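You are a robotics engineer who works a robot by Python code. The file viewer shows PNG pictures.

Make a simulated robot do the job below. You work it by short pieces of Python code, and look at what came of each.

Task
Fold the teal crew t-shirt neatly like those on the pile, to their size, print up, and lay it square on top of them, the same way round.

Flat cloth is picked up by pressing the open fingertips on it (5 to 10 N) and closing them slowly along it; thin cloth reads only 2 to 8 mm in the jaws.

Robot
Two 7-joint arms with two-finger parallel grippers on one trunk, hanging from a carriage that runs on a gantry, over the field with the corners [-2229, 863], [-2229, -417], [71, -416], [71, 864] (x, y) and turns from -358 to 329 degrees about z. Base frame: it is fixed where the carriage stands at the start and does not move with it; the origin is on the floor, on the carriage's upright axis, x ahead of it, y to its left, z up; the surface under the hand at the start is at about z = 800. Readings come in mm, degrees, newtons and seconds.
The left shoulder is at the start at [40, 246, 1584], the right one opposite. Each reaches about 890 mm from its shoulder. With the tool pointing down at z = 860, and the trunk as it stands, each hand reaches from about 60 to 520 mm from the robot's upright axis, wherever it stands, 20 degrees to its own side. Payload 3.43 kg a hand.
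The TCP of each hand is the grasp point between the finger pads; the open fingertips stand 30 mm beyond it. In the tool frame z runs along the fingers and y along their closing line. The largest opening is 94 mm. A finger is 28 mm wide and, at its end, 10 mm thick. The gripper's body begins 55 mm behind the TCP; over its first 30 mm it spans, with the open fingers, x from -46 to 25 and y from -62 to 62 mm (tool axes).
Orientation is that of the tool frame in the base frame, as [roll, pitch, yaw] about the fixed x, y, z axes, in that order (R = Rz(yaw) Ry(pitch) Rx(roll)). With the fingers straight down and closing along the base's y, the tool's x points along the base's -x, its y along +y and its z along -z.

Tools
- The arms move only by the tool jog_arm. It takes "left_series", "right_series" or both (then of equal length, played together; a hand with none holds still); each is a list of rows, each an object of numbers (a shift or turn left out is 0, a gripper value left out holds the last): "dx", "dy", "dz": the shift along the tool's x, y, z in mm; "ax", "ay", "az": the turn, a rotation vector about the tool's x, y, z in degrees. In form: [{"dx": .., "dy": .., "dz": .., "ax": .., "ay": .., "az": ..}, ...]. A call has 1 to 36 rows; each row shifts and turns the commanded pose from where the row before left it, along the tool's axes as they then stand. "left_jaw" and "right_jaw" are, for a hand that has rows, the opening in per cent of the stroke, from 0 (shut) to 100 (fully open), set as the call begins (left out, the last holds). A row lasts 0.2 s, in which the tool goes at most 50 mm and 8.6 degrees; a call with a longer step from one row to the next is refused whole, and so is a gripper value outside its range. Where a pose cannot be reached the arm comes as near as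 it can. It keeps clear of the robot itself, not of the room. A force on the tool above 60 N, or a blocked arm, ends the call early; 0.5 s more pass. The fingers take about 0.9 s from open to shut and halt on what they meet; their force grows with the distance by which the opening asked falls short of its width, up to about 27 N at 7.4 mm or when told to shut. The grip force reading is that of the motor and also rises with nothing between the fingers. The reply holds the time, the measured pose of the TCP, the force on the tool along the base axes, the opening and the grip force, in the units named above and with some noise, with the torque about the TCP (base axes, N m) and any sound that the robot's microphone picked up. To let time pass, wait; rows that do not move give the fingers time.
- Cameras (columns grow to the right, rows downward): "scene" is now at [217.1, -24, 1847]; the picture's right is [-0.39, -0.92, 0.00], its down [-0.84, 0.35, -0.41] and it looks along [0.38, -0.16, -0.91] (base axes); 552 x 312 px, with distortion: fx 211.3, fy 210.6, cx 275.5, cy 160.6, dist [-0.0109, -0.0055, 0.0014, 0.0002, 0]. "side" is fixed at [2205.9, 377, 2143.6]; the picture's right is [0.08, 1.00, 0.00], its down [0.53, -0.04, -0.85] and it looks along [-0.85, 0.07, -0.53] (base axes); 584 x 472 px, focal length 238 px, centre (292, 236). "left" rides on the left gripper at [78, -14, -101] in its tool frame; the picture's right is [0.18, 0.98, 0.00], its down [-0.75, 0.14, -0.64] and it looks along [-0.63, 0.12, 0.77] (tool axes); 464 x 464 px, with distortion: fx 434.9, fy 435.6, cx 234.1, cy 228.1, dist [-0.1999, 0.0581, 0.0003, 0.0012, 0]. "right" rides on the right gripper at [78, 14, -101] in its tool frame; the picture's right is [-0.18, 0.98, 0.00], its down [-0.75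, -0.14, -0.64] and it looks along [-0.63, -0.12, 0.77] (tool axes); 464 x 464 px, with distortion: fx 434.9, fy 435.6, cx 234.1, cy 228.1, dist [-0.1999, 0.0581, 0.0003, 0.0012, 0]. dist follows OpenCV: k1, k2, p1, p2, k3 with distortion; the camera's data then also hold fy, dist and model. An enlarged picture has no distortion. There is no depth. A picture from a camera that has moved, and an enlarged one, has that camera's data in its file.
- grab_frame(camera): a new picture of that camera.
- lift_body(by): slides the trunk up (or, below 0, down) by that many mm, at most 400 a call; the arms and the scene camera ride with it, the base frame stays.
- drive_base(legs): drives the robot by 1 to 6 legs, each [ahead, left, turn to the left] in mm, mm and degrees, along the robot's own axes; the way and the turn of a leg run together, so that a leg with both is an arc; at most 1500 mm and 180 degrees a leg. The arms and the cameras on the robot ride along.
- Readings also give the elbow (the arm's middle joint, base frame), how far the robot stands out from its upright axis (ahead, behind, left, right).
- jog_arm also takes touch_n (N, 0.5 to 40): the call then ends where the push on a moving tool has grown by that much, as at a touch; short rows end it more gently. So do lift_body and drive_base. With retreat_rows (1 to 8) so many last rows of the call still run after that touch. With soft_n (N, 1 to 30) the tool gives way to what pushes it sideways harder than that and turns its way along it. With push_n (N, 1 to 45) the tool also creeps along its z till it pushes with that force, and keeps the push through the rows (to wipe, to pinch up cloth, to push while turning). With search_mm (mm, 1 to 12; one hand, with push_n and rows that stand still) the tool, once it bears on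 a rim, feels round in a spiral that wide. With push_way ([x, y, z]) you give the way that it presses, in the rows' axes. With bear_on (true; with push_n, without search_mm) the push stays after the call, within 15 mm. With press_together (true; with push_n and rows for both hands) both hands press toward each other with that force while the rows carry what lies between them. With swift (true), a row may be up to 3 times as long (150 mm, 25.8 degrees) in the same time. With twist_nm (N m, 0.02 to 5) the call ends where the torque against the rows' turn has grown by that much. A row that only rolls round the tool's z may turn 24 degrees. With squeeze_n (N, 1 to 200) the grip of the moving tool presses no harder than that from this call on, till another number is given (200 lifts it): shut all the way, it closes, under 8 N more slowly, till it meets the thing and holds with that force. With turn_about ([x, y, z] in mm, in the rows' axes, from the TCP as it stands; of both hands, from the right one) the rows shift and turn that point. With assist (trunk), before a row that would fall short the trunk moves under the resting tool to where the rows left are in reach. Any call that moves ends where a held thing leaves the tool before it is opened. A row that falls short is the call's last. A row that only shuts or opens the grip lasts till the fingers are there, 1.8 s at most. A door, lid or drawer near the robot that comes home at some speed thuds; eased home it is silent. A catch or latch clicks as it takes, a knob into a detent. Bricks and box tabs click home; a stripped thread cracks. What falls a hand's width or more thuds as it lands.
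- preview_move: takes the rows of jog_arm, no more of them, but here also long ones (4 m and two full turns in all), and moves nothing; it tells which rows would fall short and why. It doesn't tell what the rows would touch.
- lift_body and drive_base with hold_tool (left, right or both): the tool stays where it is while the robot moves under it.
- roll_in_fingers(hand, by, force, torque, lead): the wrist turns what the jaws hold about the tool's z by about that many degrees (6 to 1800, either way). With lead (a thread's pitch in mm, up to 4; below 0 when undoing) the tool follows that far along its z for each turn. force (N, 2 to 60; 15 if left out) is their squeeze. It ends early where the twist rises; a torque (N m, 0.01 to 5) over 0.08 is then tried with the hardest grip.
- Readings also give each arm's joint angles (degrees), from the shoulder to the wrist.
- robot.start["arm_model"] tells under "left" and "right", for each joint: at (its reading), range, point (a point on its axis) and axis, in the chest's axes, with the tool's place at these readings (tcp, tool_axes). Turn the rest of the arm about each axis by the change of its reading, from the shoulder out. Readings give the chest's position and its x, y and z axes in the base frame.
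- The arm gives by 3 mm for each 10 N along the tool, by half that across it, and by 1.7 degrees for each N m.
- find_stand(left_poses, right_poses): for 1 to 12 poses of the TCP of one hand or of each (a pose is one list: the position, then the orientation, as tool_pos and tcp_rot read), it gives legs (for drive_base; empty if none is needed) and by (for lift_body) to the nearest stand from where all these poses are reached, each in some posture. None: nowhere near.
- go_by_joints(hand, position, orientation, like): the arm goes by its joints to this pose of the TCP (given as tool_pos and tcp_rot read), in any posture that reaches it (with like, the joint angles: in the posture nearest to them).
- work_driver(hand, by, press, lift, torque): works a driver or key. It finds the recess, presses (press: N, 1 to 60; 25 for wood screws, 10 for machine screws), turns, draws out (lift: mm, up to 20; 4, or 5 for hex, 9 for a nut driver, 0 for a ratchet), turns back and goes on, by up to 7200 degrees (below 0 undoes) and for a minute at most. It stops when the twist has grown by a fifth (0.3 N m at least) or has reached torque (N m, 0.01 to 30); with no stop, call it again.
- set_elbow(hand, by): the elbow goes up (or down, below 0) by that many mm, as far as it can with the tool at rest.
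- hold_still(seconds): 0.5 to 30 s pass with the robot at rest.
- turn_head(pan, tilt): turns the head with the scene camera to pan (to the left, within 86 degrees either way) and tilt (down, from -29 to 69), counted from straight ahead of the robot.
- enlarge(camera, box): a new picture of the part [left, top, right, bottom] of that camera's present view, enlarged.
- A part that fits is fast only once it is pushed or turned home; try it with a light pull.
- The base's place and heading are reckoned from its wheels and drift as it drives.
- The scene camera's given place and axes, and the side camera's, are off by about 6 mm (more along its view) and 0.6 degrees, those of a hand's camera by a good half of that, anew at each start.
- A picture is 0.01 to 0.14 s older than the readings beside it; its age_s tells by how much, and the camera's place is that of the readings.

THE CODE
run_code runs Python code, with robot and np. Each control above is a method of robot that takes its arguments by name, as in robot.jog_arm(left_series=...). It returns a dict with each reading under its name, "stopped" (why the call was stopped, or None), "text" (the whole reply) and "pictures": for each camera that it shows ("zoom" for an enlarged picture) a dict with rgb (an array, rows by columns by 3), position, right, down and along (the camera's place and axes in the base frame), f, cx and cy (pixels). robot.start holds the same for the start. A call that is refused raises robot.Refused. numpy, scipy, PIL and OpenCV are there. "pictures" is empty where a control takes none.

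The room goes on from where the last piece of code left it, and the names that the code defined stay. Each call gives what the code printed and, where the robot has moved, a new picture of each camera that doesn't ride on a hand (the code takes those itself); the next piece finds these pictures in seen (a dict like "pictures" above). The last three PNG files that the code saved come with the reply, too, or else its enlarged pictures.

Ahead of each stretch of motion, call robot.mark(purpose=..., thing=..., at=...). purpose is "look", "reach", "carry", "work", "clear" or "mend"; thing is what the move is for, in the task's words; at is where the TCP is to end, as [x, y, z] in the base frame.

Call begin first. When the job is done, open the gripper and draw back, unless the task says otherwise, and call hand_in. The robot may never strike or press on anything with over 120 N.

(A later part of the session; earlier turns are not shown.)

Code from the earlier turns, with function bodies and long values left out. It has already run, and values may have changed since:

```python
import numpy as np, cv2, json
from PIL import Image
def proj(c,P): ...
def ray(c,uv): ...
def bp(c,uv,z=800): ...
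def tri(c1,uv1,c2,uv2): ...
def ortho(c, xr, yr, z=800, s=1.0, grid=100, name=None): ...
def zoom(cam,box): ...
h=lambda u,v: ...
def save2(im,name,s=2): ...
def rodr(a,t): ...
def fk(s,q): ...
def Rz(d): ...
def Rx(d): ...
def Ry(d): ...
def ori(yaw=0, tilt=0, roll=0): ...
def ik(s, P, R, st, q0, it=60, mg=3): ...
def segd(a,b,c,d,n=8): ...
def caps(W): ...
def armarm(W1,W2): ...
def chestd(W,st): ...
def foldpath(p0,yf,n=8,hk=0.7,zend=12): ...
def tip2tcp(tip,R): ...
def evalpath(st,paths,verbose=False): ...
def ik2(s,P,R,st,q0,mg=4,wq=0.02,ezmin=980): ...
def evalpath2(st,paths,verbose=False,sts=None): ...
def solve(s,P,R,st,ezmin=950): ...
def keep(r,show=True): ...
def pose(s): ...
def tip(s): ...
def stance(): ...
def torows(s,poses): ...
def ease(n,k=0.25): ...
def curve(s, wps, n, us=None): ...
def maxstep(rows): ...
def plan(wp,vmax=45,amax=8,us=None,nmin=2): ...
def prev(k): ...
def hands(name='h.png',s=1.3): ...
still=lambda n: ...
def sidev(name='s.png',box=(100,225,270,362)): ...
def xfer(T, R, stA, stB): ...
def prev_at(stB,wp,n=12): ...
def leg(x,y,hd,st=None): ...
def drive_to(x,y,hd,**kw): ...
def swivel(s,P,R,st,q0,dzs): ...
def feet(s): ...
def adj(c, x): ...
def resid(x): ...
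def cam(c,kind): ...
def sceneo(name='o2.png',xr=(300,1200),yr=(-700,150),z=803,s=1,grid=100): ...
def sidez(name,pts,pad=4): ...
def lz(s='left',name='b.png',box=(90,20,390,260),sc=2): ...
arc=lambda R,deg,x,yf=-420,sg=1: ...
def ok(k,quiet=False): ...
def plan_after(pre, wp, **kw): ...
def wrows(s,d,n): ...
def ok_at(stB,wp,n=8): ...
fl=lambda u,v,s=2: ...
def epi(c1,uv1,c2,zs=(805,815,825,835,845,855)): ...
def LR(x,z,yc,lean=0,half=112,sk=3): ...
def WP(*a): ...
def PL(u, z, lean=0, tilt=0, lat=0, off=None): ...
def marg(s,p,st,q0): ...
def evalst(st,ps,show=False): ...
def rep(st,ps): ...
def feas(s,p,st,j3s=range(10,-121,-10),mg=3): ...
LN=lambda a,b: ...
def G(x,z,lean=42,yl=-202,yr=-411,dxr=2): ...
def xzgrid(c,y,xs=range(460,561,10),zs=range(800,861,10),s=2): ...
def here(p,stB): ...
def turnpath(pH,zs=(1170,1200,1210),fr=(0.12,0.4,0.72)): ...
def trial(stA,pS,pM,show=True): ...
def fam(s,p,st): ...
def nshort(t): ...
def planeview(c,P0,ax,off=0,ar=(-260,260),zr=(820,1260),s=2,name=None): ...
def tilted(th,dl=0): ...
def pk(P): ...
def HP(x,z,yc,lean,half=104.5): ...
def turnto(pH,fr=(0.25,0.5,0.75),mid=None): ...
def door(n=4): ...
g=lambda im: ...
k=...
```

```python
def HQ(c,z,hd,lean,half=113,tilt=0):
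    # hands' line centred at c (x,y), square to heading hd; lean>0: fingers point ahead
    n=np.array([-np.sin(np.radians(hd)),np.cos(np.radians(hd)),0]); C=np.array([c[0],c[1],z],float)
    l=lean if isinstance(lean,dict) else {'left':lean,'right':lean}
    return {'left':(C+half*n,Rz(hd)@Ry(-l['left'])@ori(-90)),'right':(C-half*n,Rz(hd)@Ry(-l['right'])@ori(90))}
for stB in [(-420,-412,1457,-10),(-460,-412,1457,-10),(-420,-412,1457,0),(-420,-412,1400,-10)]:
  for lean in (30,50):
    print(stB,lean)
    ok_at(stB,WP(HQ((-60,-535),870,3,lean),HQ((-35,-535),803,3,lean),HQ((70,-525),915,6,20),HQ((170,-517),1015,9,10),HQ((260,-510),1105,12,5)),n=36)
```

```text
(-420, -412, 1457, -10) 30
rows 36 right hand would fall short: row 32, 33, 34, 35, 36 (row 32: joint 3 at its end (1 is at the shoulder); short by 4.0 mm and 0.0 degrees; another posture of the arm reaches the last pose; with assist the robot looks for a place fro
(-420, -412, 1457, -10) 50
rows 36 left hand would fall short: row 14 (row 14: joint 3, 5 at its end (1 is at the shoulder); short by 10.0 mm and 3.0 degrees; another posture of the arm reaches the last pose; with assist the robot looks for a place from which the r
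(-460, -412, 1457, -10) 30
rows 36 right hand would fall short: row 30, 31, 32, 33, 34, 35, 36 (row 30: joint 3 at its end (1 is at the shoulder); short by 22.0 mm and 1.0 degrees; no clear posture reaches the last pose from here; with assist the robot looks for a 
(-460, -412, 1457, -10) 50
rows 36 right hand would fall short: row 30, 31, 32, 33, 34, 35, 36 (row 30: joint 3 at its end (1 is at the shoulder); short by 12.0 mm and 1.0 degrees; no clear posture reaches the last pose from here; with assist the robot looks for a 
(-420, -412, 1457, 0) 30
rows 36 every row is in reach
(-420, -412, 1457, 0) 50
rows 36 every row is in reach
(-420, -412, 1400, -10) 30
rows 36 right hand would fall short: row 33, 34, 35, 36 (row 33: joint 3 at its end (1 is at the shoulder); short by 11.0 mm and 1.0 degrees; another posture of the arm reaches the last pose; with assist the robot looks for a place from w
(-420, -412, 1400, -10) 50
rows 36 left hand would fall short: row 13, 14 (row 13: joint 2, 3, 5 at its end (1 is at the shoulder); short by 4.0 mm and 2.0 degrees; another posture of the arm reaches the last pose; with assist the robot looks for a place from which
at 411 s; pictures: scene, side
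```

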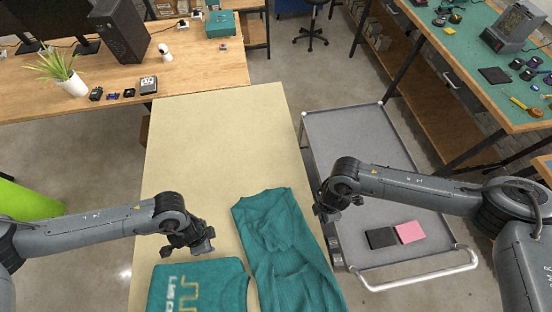

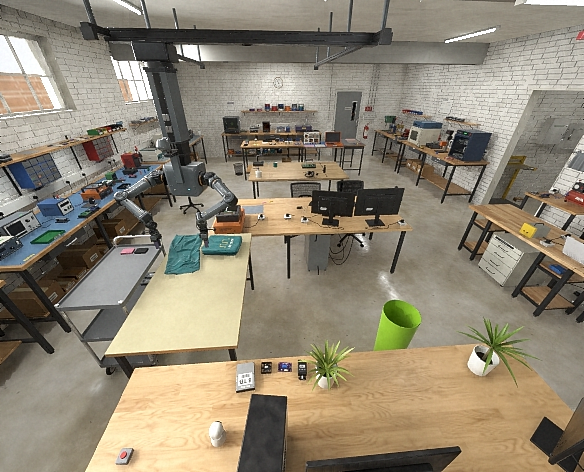

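```python
robot.mark(purpose='reach',thing='teal crew t-shirt (hem)',at=[0,-569,995])
keep(drive_to(-420,-412,0))
L,R=hands('h.png',1.3)
zs=sceneo('o2.png',xr=(-100,320),yr=(-740,-300),z=804,s=2.2,grid=50)
sz=sidez('s.png',[[-80,-720,800],[250,-720,800],[250,-330,800],[-80,-330,850]])
```

```text
stopped: None t 414.5 base [-422.4, -412.2, 0.3] chest [-421.5, -413.0, 1457.6]
  left tip [ -91.7 -173.1  950.9] rot [179.9, -0.3, 110.4] F [-0.3, -0.1, 0.9] w 51.7 g 0.1 q [  71.   50. -110.  116.  -64.  -25.   82.] el [-160.0, 75.0, 1371.0]
  right tip [-4.000e-01 -5.679e+02  9.648e+02] rot [-179.9, -0.4, -74.4] F [0.6, 0.9, -0.4] w 32.8 g 0.1 q [  74.   33. -104.   99.  -69.  -17.   50.] el [-92.0, -815.0, 1366.0]
at 414 s; pictures: scene, side, h.png, o2.png, s.png
```

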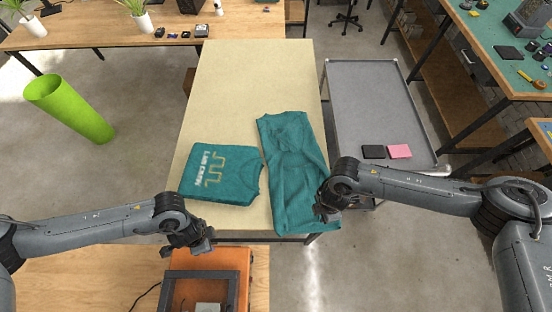

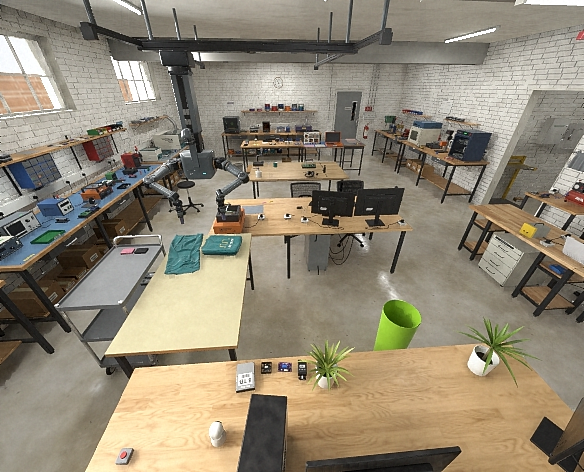

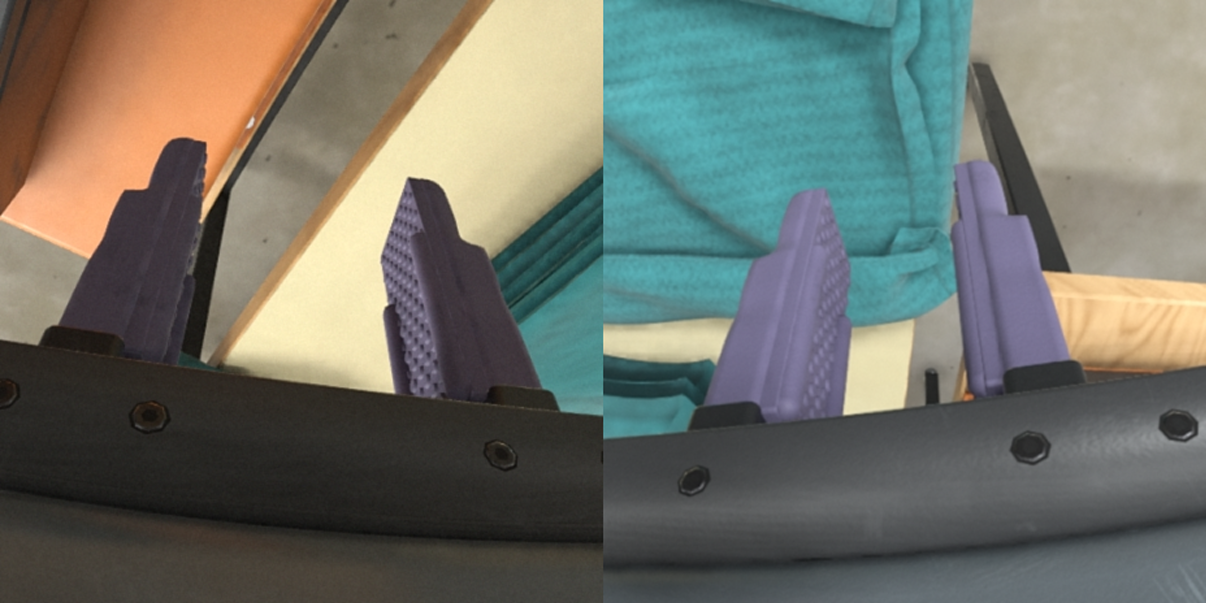

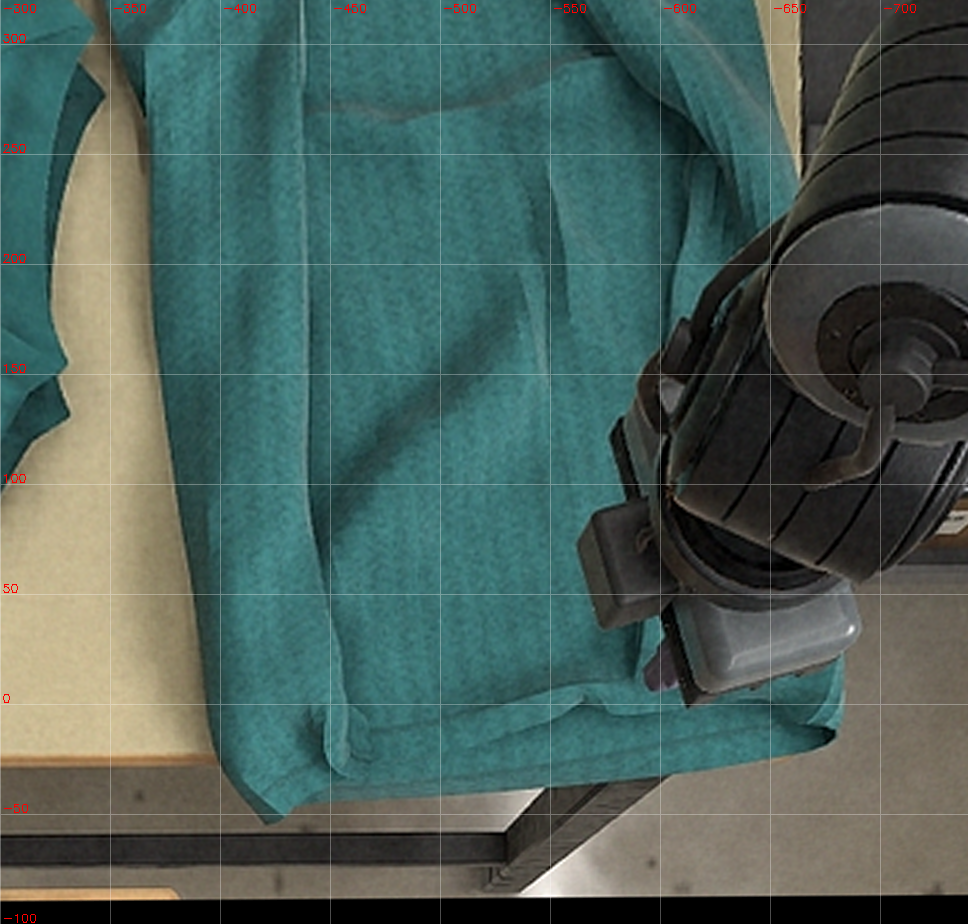

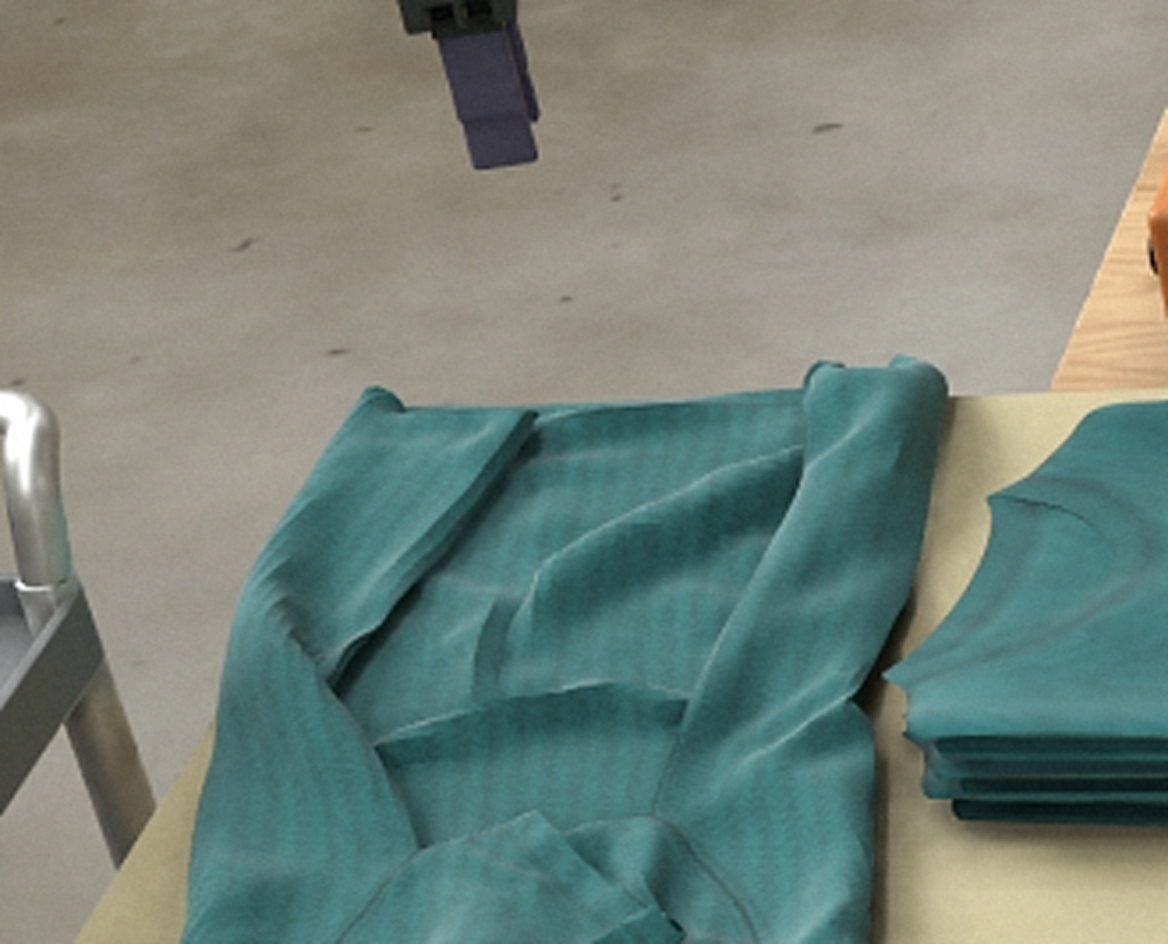

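```python
c=cam(robot.grab_frame(camera='scene')['pictures']['scene'],'scene')
uv=proj(c,[[-80,-370,800],[60,-710,800],[-80,-710,800],[60,-370,800]]); lo=uv.min(0); hi=uv.max(0); print(lo,hi)
z1=cam(zoom('scene',[lo[0],lo[1],hi[0],hi[1]]),'scene'); save2(g(z1['rgb']),'a.png',2.2)
z2=zoom('right',[130,0,330,280]); save2(g(z2['rgb']),'b.png',2)
ortho(R,(-90,110),(-660,-360),z=806,s=3.3,grid=20,name='c.png')
```

```text
[266.93555115 210.08386413] [350.1895833  244.37030382]
at 414 s; pictures: a.png, b.png, c.png
```

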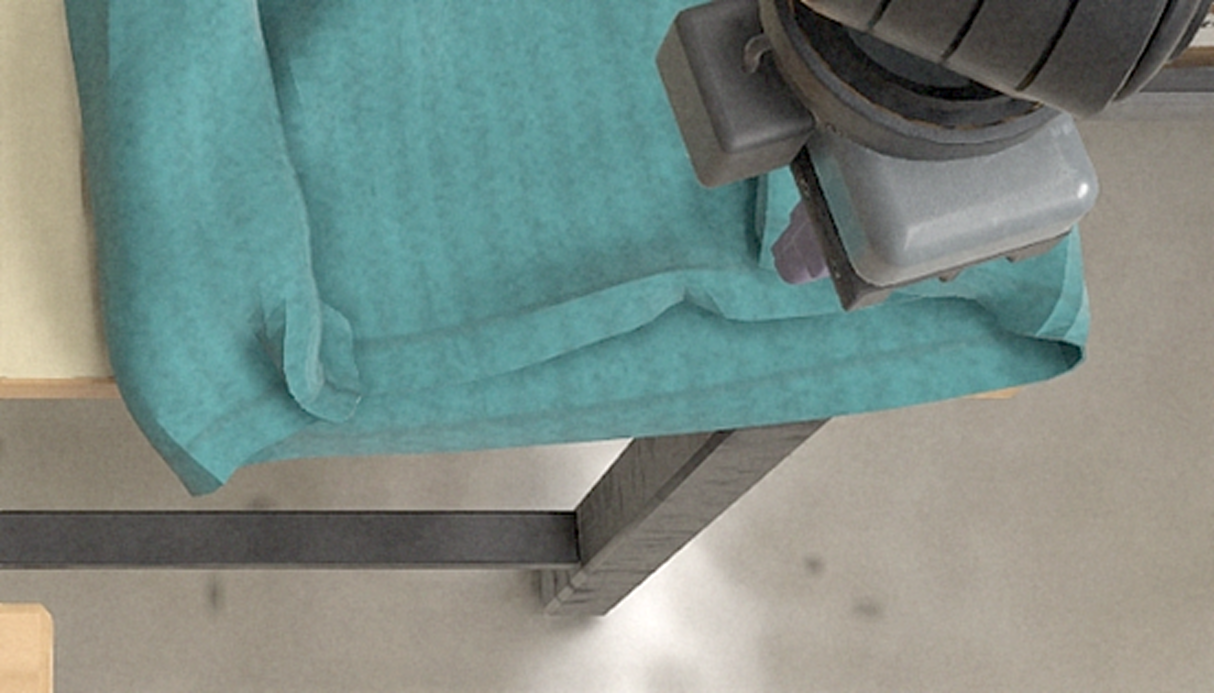

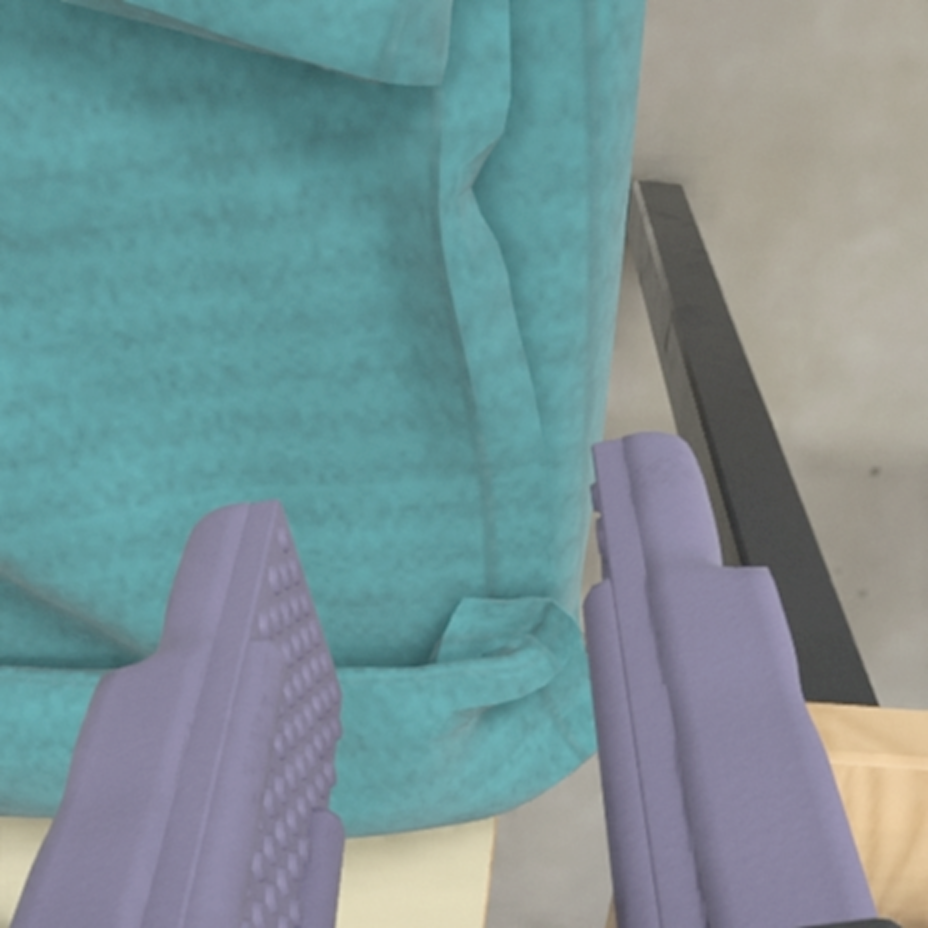

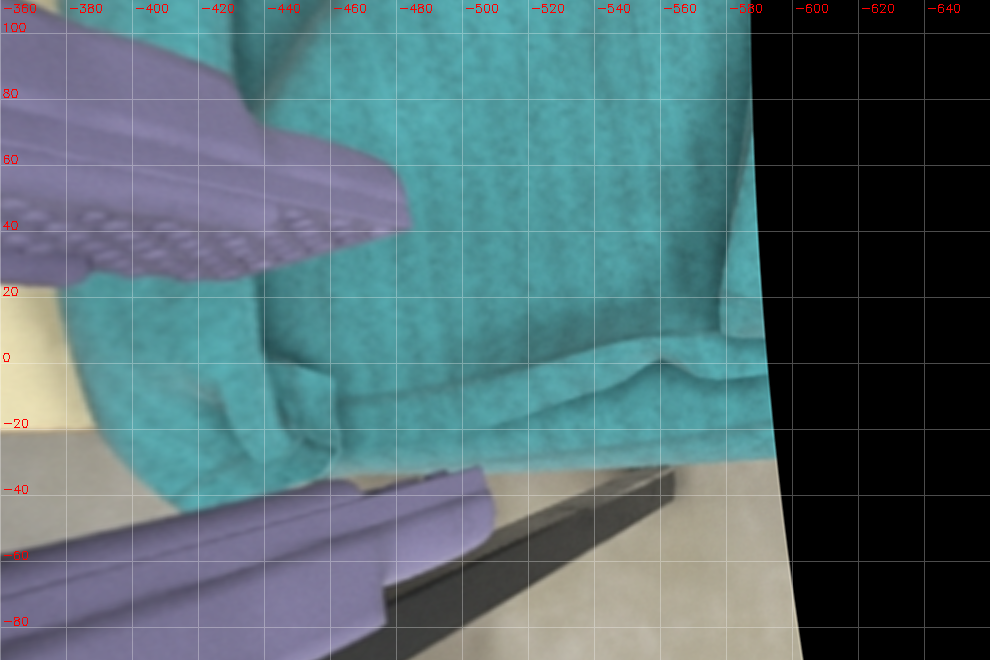

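```python
def UP(s,U,w,lean,hd=0):
    R=Rz(hd)@Ry(-lean)@ori(-90 if s=='left' else 90); u=Rz(hd)@np.array([np.cos(np.radians(lean)),0,np.sin(np.radians(lean))])
    return (np.array(U,float)-w/2*u,R)
robot.mark(purpose='reach',thing='teal crew t-shirt (hem corners)',at=[-58,-428,850])
wp={'left':[([-70,-290,950],Ry(-8)@ori(-78)),([-58,-395,900],Ry(-25)@ori(-87)),UP('left',[-17,-428,843],60,35)],
    'right':[([-8,-610,925],Ry(-10)@ori(100)),([-16,-640,870],Ry(-26)@ori(93)),UP('right',[22,-649,838],75,35)]}
k=plan(wp,vmax=36,amax=6)
if ok(k):
    keep(robot.jog_arm(**k,left_jaw=64,right_jaw=80,squeeze_n=200))
    L,R=hands('h.png',1.3)
    zs=sceneo('o2.png',xr=(-100,320),yr=(-740,-300),z=804,s=2.2,grid=50)
```

```text
rows 12 every row is in reach
stopped: None t 417.5 base [-422.8, -412.2, 0.3] chest [-421.8, -413.1, 1456.9]
  left tip [ -41.3 -427.7  825.5] rot [145.0, -0.1, 89.9] F [0.4, -0.7, 1.3] w 60.5 g 0.0 q [  59.   -3. -131.   80.  -41.  -59.   80.] el [-105.0, -205.0, 1265.0]
  right tip [  -9.3 -649.   816.5] rot [-145.0, -0.2, -89.8] F [-0.8, -0.5, 0.8] w 74.8 g 0.1 q [  52.   43. -125.   94.   12.  -49.   16.] el [-181.0, -870.0, 1279.0]
at 418 s; pictures: scene, side, h.png, o2.png
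```

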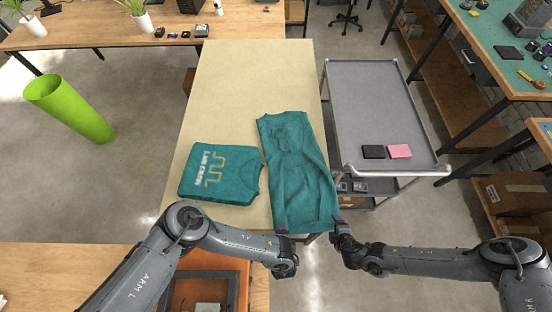

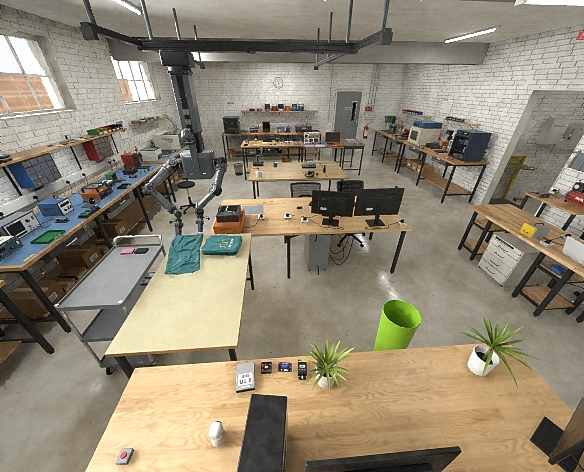

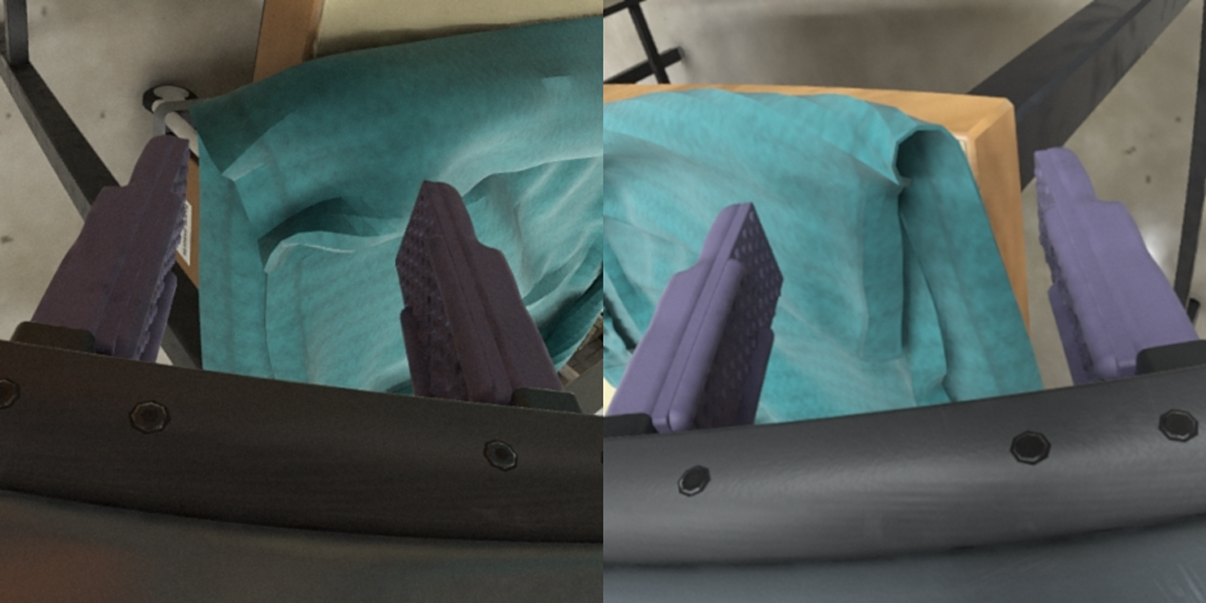

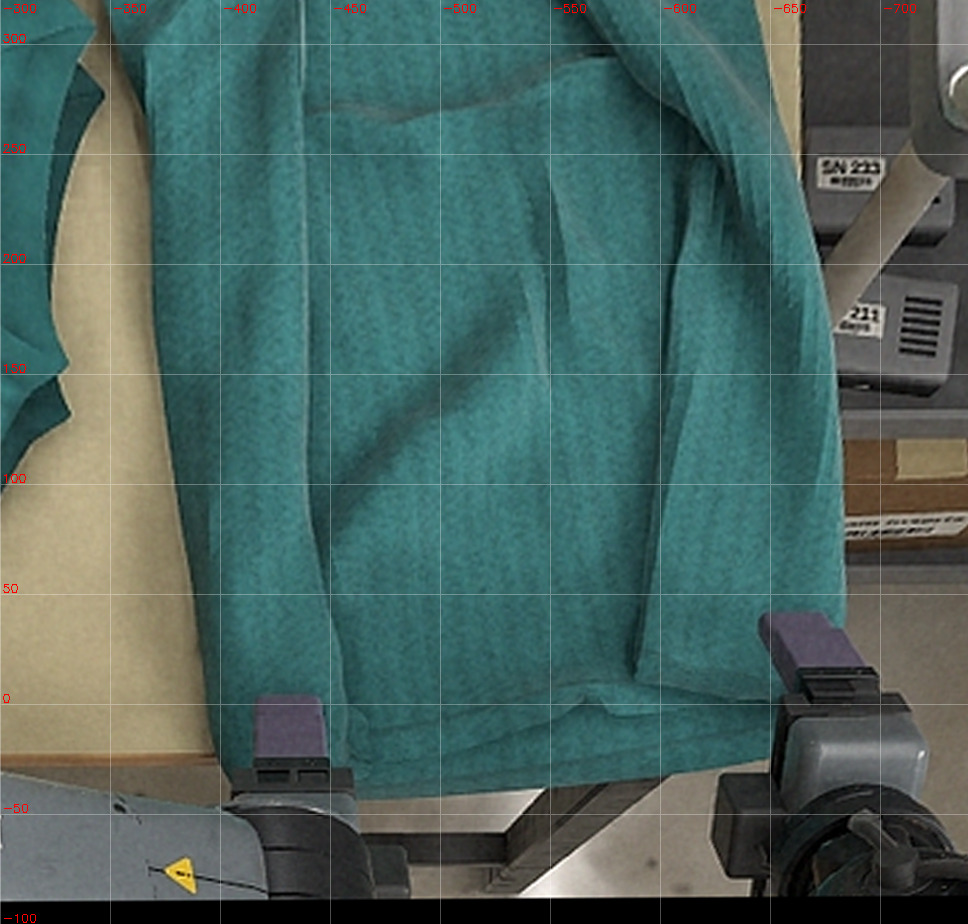

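```python
f=lambda u,v,s:((u+.5)/s-.5,(v+.5)/s-.5)
def rp(u,v): return f(u-603,v,1.3)
def lp(u,v): return f(u,v,1.3)
print('R tube outer',tri(R,[rp(915,128)],z1,[f(1084,352,2.2)]))
print('R flap corner',tri(R,[rp(901,358)],z1,[f(762,262,2.2)]))
print('R back hem kink',tri(R,[rp(944,385)],z1,[f(688,288,2.2)]))
print('L corner',tri(L,[lp(190,100)],z1,[f(192,493,2.2)]), tri(L,[lp(225,178)],z1,[f(222,485,2.2)]))
print('L flap corner',tri(L,[lp(267,272)],z1,[f(355,408,2.2)]))
for p in [(975,135),(1012,100),(1043,388),(940,125),(901,185),(905,260)]:
    print(p,[bp(R,[rp(*p)],z)[0].round(0) for z in (785,801,810,820)])
for p in [(190,100),(200,340),(225,178),(255,80),(268,330),(310,62)]:
    print(p,[bp(L,[lp(*p)],z)[0].round(0) for z in (785,801,810,820)])
def mk(c,pts,name):
    im=cv2.resize(g(c['rgb']),None,fx=2,fy=2,interpolation=cv2.INTER_CUBIC)
    for a,b,col in pts:
        q=(proj(c,[a,b])*2+.5).round().astype(int); cv2.line(im,tuple(q[0]),tuple(q[1]),col,1)
    Image.fromarray(im).save(name)
mk(R,[([26,-635,805],[26,-663,805],(255,0,0)),([-23,-560,800],[-23,-662,800],(0,0,255)),([-23,-662,800],[80,-662,800],(0,0,255))],'a.png')
mk(L,[([-15,-414,805],[-15,-442,805],(255,0,0)),([-23,-380,800],[-23,-520,800],(0,0,255))],'b.png')
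```

```text
R tube outer (array([ -17.11102562, -675.52172705,  818.06113463]), np.float64(2.848497528550233))
R flap corner (array([   8.06368347, -586.04217146,  817.1689863 ]), np.float64(2.389669493343222))
R back hem kink (array([   1.24067324, -565.14779557,  807.19881022]), np.float64(5.120608833430114))
L corner (array([ -48.46593636, -420.32405244,  769.98940598]), np.float64(1.4077769877926993)) (array([ -51.82855669, -429.30794964,  803.60349311]), np.float64(0.6041897586237145))
L flap corner (array([ -31.12771413, -468.22639074,  804.75647301]), np.float64(1.863466139935476))
(975, 135) [array([ -14., -657.,  785.]), array([ -24., -666.,  801.]), array([ -29., -671.,  810.]), array([ -36., -676.,  820.])]
(1012, 100) [array([ -26., -669.,  785.]), array([ -35., -676.,  801.]), array([ -40., -680.,  810.]), array([ -45., -685.,  820.])]
(1043, 388) [array([ -32., -555.,  785.]), array([ -40., -576.,  801.]), array([ -44., -588.,  810.]), array([ -49., -601.,  820.])]
(940, 125) [array([  -2., -659.,  785.]), array([ -13., -668.,  801.]), array([ -20., -672.,  810.]), array([ -27., -677.,  820.])]
(901, 185) [array([  18., -635.,  785.]), array([   4., -646.,  801.]), array([  -4., -653.,  810.]), array([ -12., -660.,  820.])]
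(905, 260) [array([  24., -601.,  785.]), array([   9., -617.,  801.]), array([   1., -626.,  810.]), array([  -8., -635.,  820.])]
(190, 100) [array([ -56., -413.,  785.]), array([ -64., -406.,  801.]), array([ -68., -402.,  810.]), array([ -73., -398.,  820.])]
(200, 340) [array([ -44., -515.,  785.]), array([ -54., -496.,  801.]), array([ -59., -486.,  810.]), array([ -65., -474.,  820.])]
(225, 178) [array([ -41., -441.,  785.]), array([ -50., -431.,  801.]), array([ -56., -425.,  810.]), array([ -62., -419.,  820.])]
(255, 80) [array([ -34., -409.,  785.]), array([ -45., -402.,  801.]), array([ -51., -398.,  810.]), array([ -57., -394.,  820.])]
(268, 330) [array([ -10., -523.,  785.]), array([ -23., -503.,  801.]), array([ -31., -492.,  810.]), array([ -39., -480.,  820.])]
(310, 62) [array([ -15., -403.,  785.]), array([ -28., -397.,  801.]), array([ -35., -394.,  810.]), array([ -43., -390.,  820.])]
at 418 s; pictures: a.png, b.png
```

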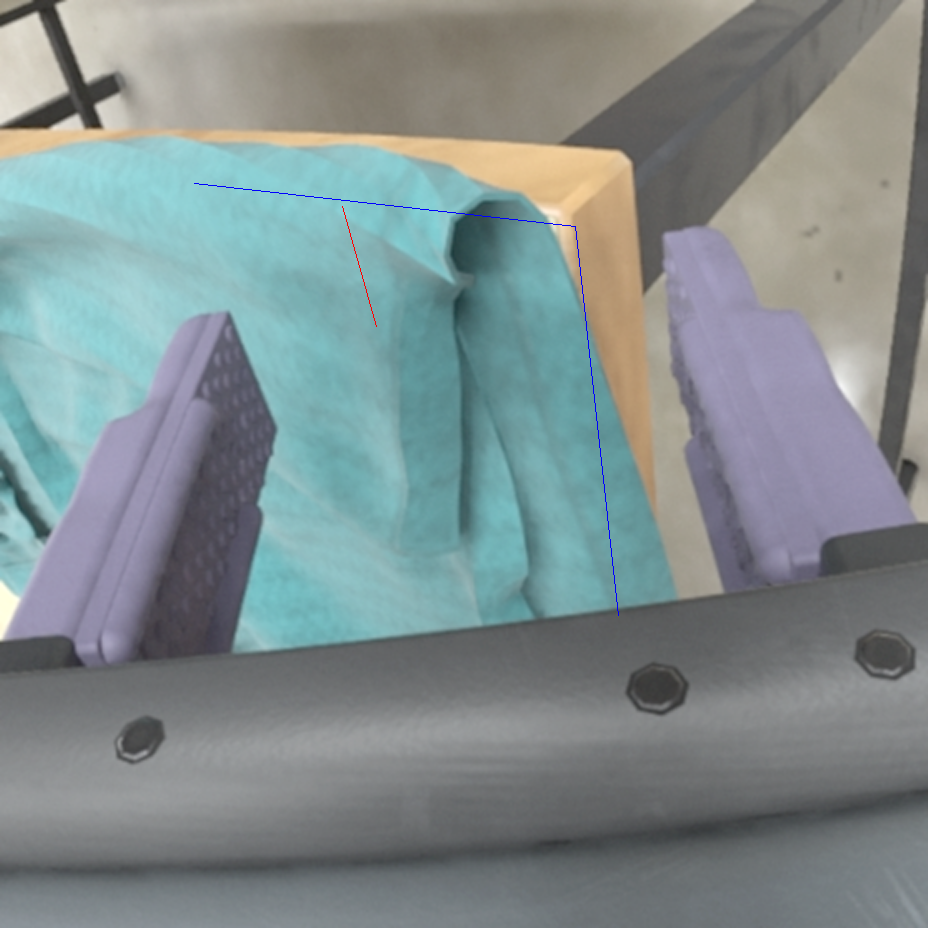

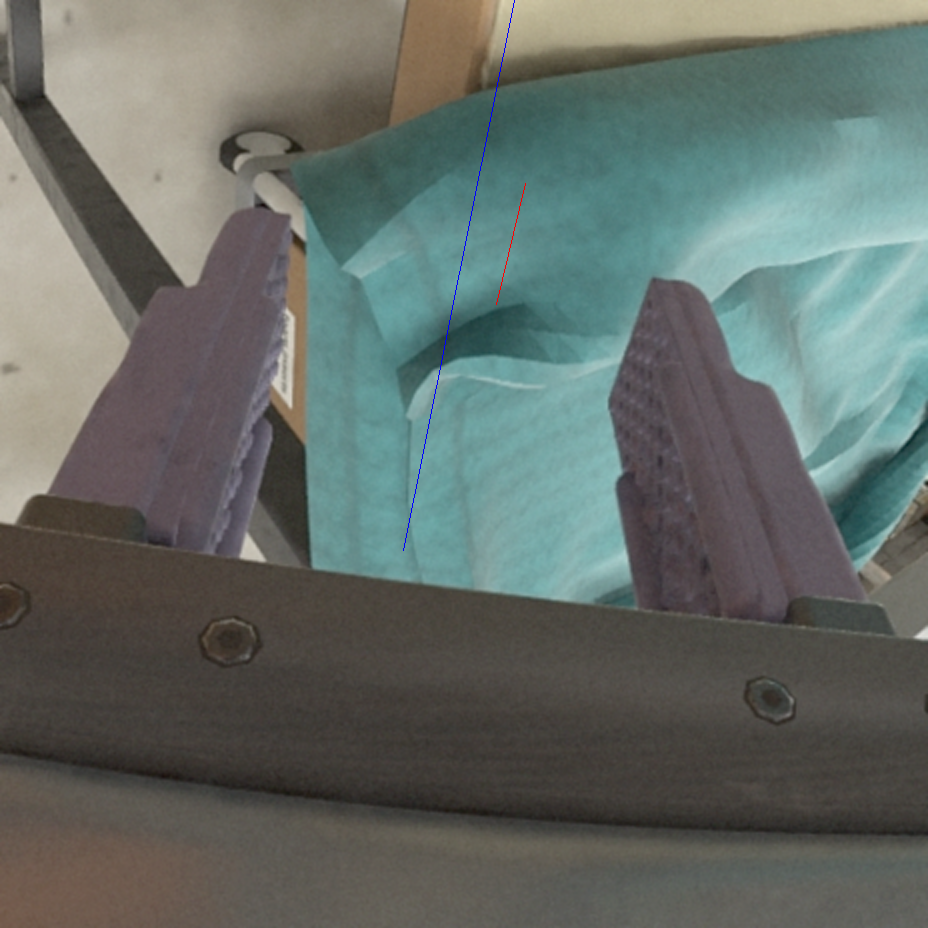

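```python
def LO(s,Lo,w,lean,hd=0):
    R=Rz(hd)@Ry(-lean)@ori(-90 if s=='left' else 90); u=Rz(hd)@np.array([np.cos(np.radians(lean)),0,np.sin(np.radians(lean))])
    return (np.array(Lo,float)+w/2*u,R)
zb=sceneo('a.png',xr=(-330,30),yr=(-560,-160),z=845,s=2,grid=50)
hookL=[LO('left',[-82,-444,785],94,48,8),LO('left',[-74,-443,750],94,54,11),LO('left',[-34,-435,748],94,54,11),LO('left',[-37,-436,775],94,54,11),LO('left',[-42,-437,797],94,54,11)]
hookR=[UP('right',[23,-649,805],94,52),UP('right',[-22,-649,805],94,52),LO('right',[-34,-649,748],94,52),LO('right',[-37,-649,775],94,52),LO('right',[-42,-649,797],94,52)]
for T,R_ in hookL: print('cam',(T-30*R_[:,2]+R_@[78,-14,-101]).round(0),'wrist',(T-220*R_[:,2]).round(0))
k=plan({'left':hookL,'right':hookR},vmax=12,amax=4); ok(k)
```

```text
cam [-167. -377.  897.] wrist [-213. -462.  967.]
cam [-174. -383.  854.] wrist [-222. -472.  917.]
cam [-134. -375.  852.] wrist [-182. -464.  915.]
cam [-137. -376.  879.] wrist [-185. -465.  942.]
cam [-142. -377.  901.] wrist [-190. -466.  964.]
rows 36 every row is in reach
at 418 s; pictures: scene, side, a.png
```

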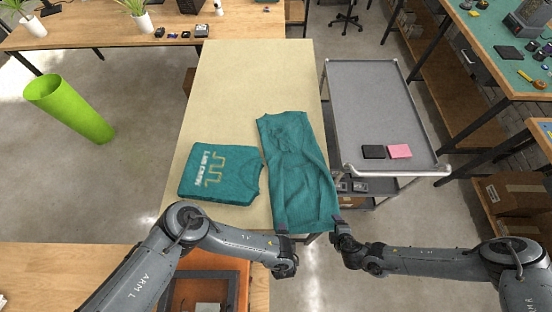

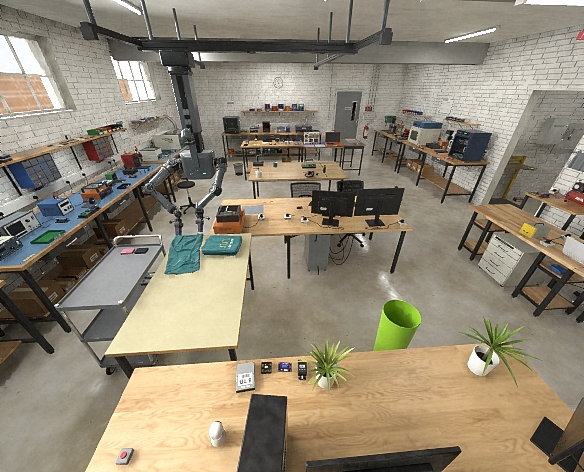

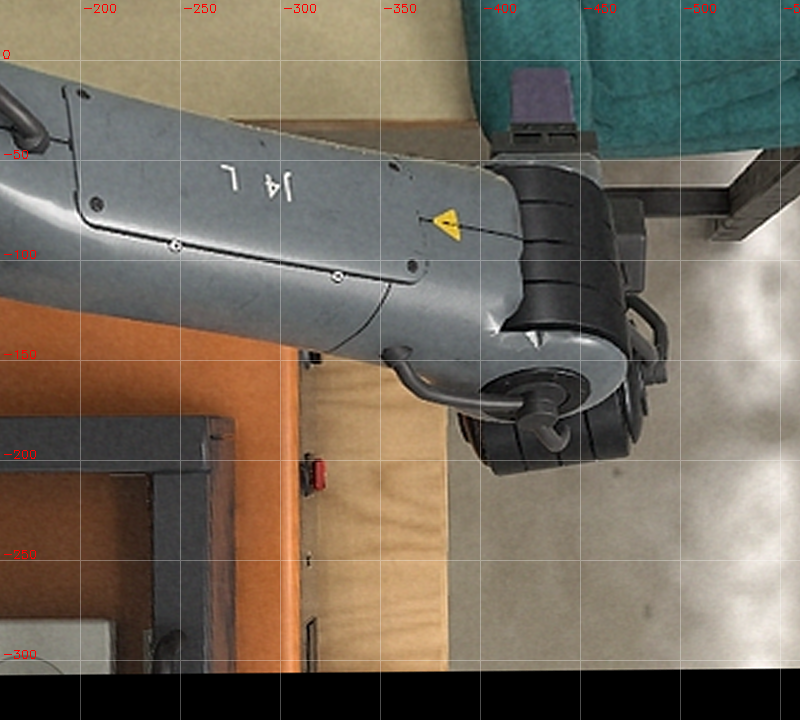

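```python
robot.mark(purpose='reach',thing='teal crew t-shirt (hem corners)',at=[-68,-442,806])
k=plan({'left':hookL[:2],'right':[UP('right',[22,-649,826],94,45),UP('right',[23,-649,808],94,52)]},vmax=14,amax=4)
if ok(k):
    keep(robot.jog_arm(**k,left_jaw=100,right_jaw=100,squeeze_n=200))
    Rr=pose('right')[1]; pw=(Rr.T@[0,0,-1]).round(3).tolist(); print(pw)
    keep(robot.jog_arm(right_series=still(5),push_n=5,push_way=pw))
    L,R=hands('h.png',1.3)
```

```text
rows 9 every row is in reach
stopped: None t 419.8 base [-422.8, -412.2, 0.3] chest [-421.7, -413.0, 1457.7]
  left tip [ -46.3 -438.3  788.4] rot [125.9, 0.2, 101.3] F [0.4, 0.1, -0.5] w 93.7 g 0.1 q [  42.  -13. -135.   54.  -32.  -77.   81.] el [-183.0, -265.0, 1201.0]
  right tip [  -5.2 -648.7  771.2] rot [-128.0, 0.2, -90.1] F [-1.3, -2.4, -0.5] w 93.8 g 0.0 q [  33.   33. -121.   72.   48.  -42.   -4.] el [-232.0, -821.0, 1198.0]
[0.003, 0.788, 0.616]
stopped: None t 421.1 base [-422.8, -412.2, 0.3] chest [-421.6, -413.1, 1457.7]
  left tip [ -46.8 -438.5  788.6] rot [126.0, 0.2, 101.2] F [0.5, -0.1, 0.0] w 93.7 g 0.0 q [  42.  -13. -135.   55.  -32.  -77.   81.] el [-183.0, -265.0, 1201.0]
  right tip [  -5.  -649.3  767.1] rot [-127.5, 0.2, -90.2] F [-1.6, -1.6, 5.4] w 94.0 g 0.9 q [  32.   32. -121.   70.   48.  -41.   -4.] el [-234.0, -817.0, 1194.0]
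at 421 s; pictures: scene, side, h.png
```

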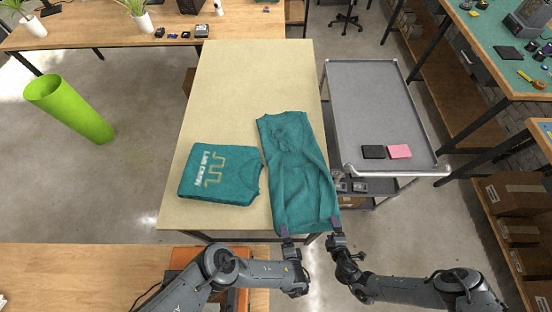

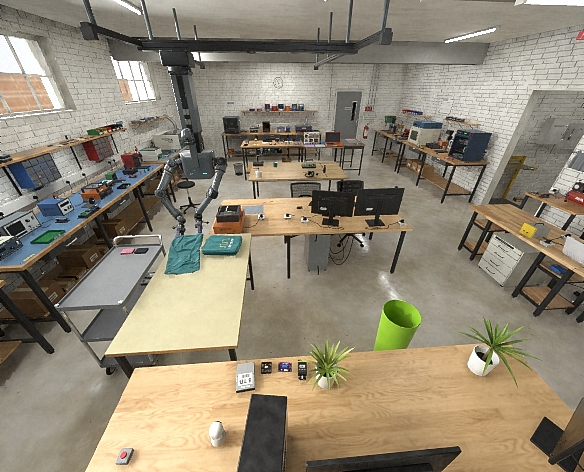

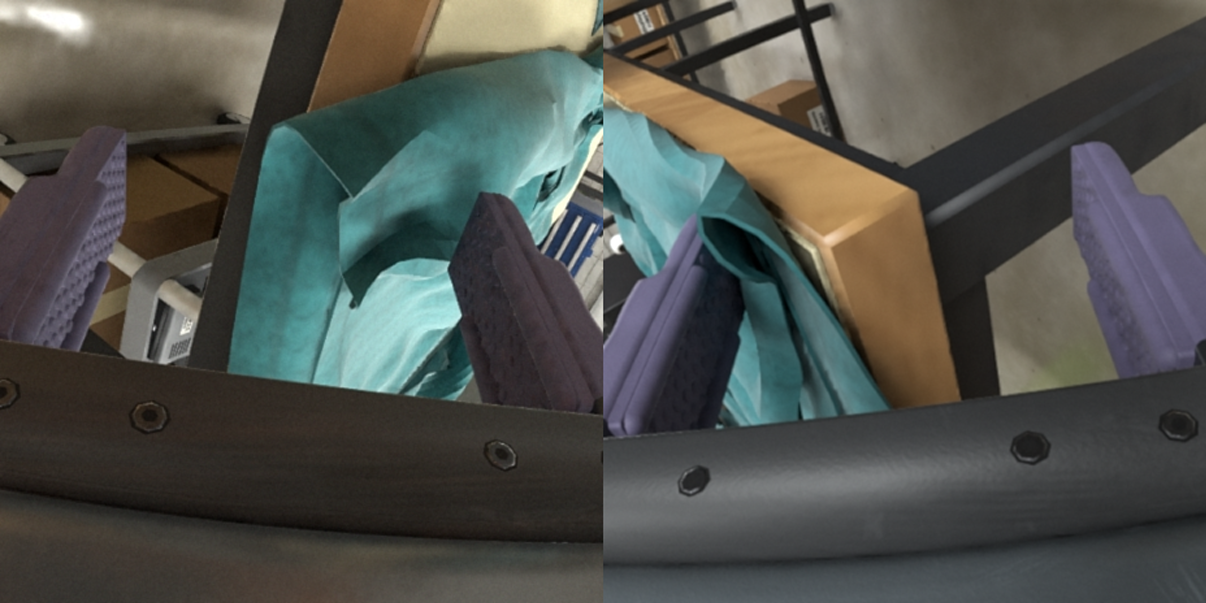

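```python
robot.mark(purpose='work',thing='teal crew t-shirt (right hem corner)',at=[-73,-649,785])
keep(robot.jog_arm(right_series=wrows('right',[-44,0,0],7)))
L,R=hands('h.png',1.3)
zs=sceneo('o2.png',xr=(-100,660),yr=(-740,-250),z=804,s=1.3,grid=50)
```

```text
stopped: None t 423.0 base [-422.8, -412.2, 0.3] chest [-421.5, -413.1, 1457.7]
  left tip [ -46.4 -438.4  788.7] rot [125.9, 0.2, 101.2] F [1.3, 0.1, 0.6] w 93.7 g 0.1 q [  42.  -13. -135.   55.  -32.  -77.   81.] el [-183.0, -265.0, 1201.0]
  right tip [ -47.6 -648.4  767.2] rot [-127.6, 0.2, -90.1] F [1.3, 0.1, 2.7] w 94.0 g 0.2 q [  29.   33. -123.   72.   55.  -43.   -8.] el [-250.0, -820.0, 1188.0]
at 423 s; pictures: scene, side, h.png, o2.png
```

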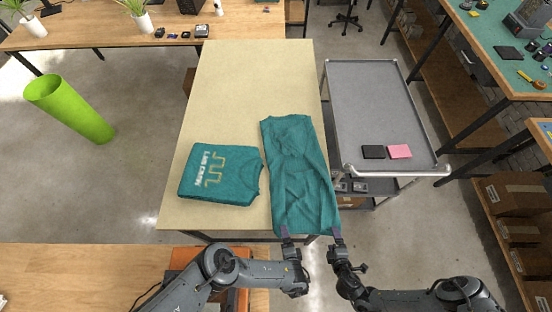

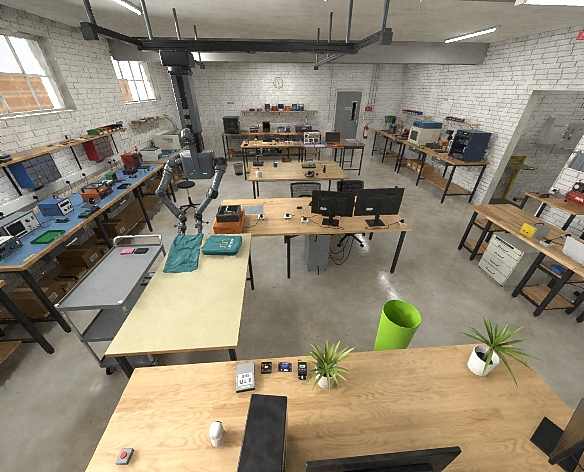

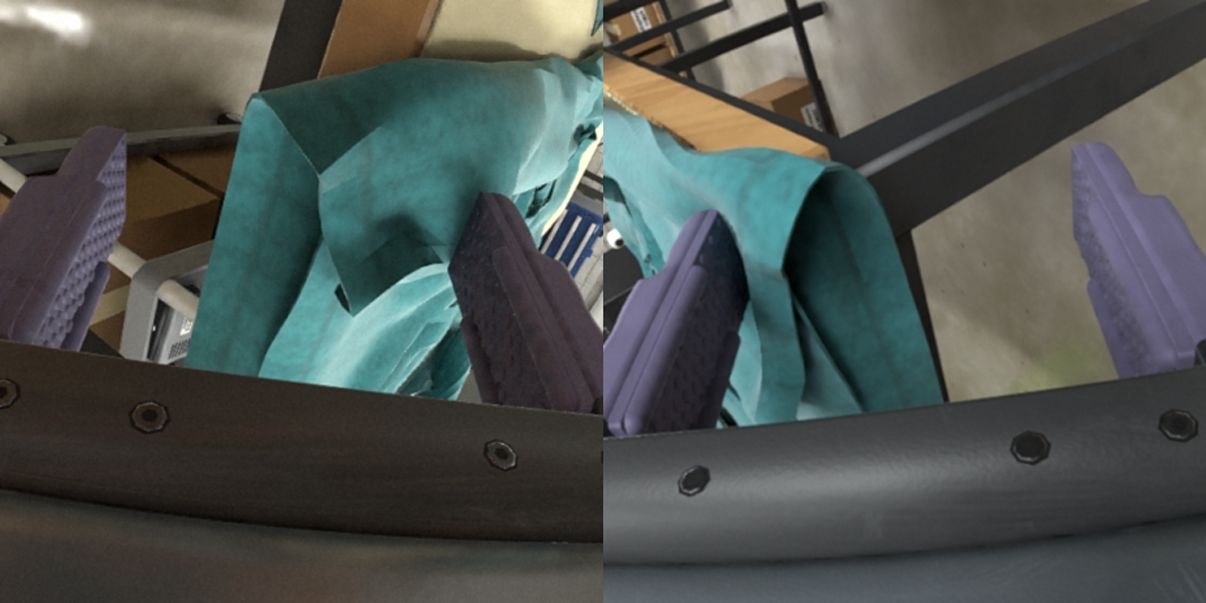

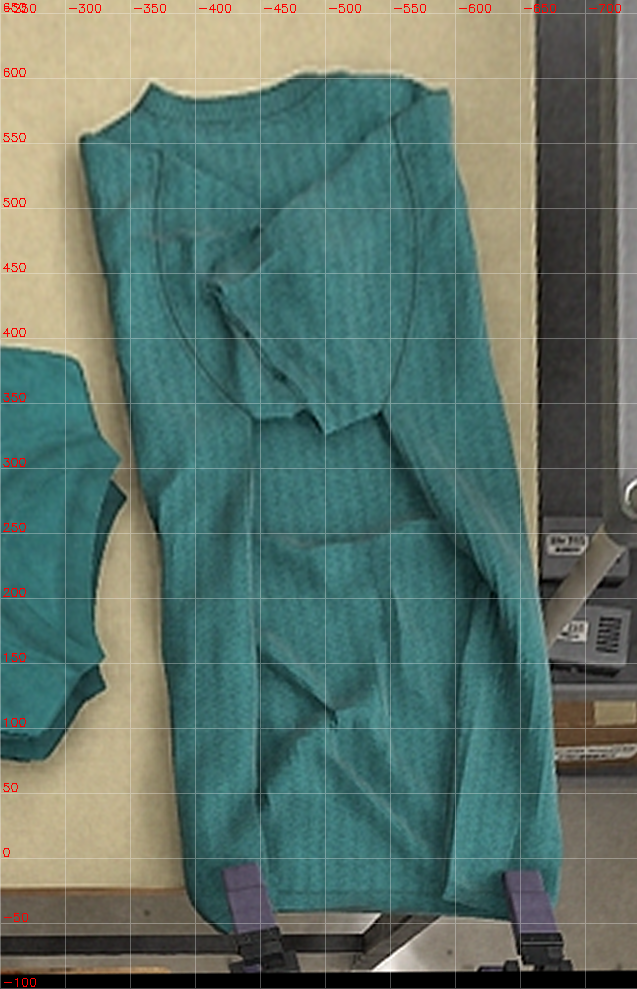

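```python
c=cam(robot.grab_frame(camera='scene')['pictures']['scene'],'scene')
z1=cam(zoom('scene',[266,210,351,245]),'scene'); save2(g(z1['rgb']),'a.png',2.2)
def onx(c,uv,x):
    d=ray(c,[uv])[0]; return (c['position']+d*(x-c['position'][0])/d[0]).round(0)
for p in [(252,97),(230,190),(187,368),(320,178),(345,310)]:
    print('L',p,[onx(L,lp(*p),x) for x in (-35,-45,-55)])
for p in [(850,168),(828,168),(885,215),(943,400),(783,270),(797,410)]:
    print('R',p,[onx(R,rp(*p),x) for x in (-35,-45,-55)])
```

```text
L (252, 97) [array([ -35., -420.,  756.]), array([ -45., -418.,  763.]), array([ -55., -415.,  770.])]
L (230, 190) [array([ -35., -450.,  757.]), array([ -45., -445.,  764.]), array([ -55., -441.,  771.])]
L (187, 368) [array([ -35., -523.,  758.]), array([ -45., -513.,  765.]), array([ -55., -503.,  772.])]
L (320, 178) [array([ -35., -433.,  786.]), array([ -45., -430.,  791.]), array([ -55., -426.,  796.])]
L (345, 310) [array([ -35., -466.,  807.]), array([ -45., -460.,  811.]), array([ -55., -454.,  814.])]
R (850, 168) [array([ -35., -661.,  773.]), array([ -45., -666.,  778.]), array([ -55., -671.,  783.])]
R (828, 168) [array([ -35., -664.,  779.]), array([ -45., -669.,  784.]), array([ -55., -674.,  788.])]
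R (885, 215) [array([ -35., -642.,  766.]), array([ -45., -649.,  772.]), array([ -55., -656.,  777.])]
R (943, 400) [array([ -35., -554.,  761.]), array([ -45., -567.,  767.]), array([ -55., -581.,  773.])]
R (783, 270) [array([ -35., -643.,  800.]), array([ -45., -650.,  803.]), array([ -55., -657.,  806.])]
R (797, 410) [array([ -35., -596.,  814.]), array([ -45., -606.,  815.]), array([ -55., -617.,  817.])]
at 423 s; pictures: a.png
```

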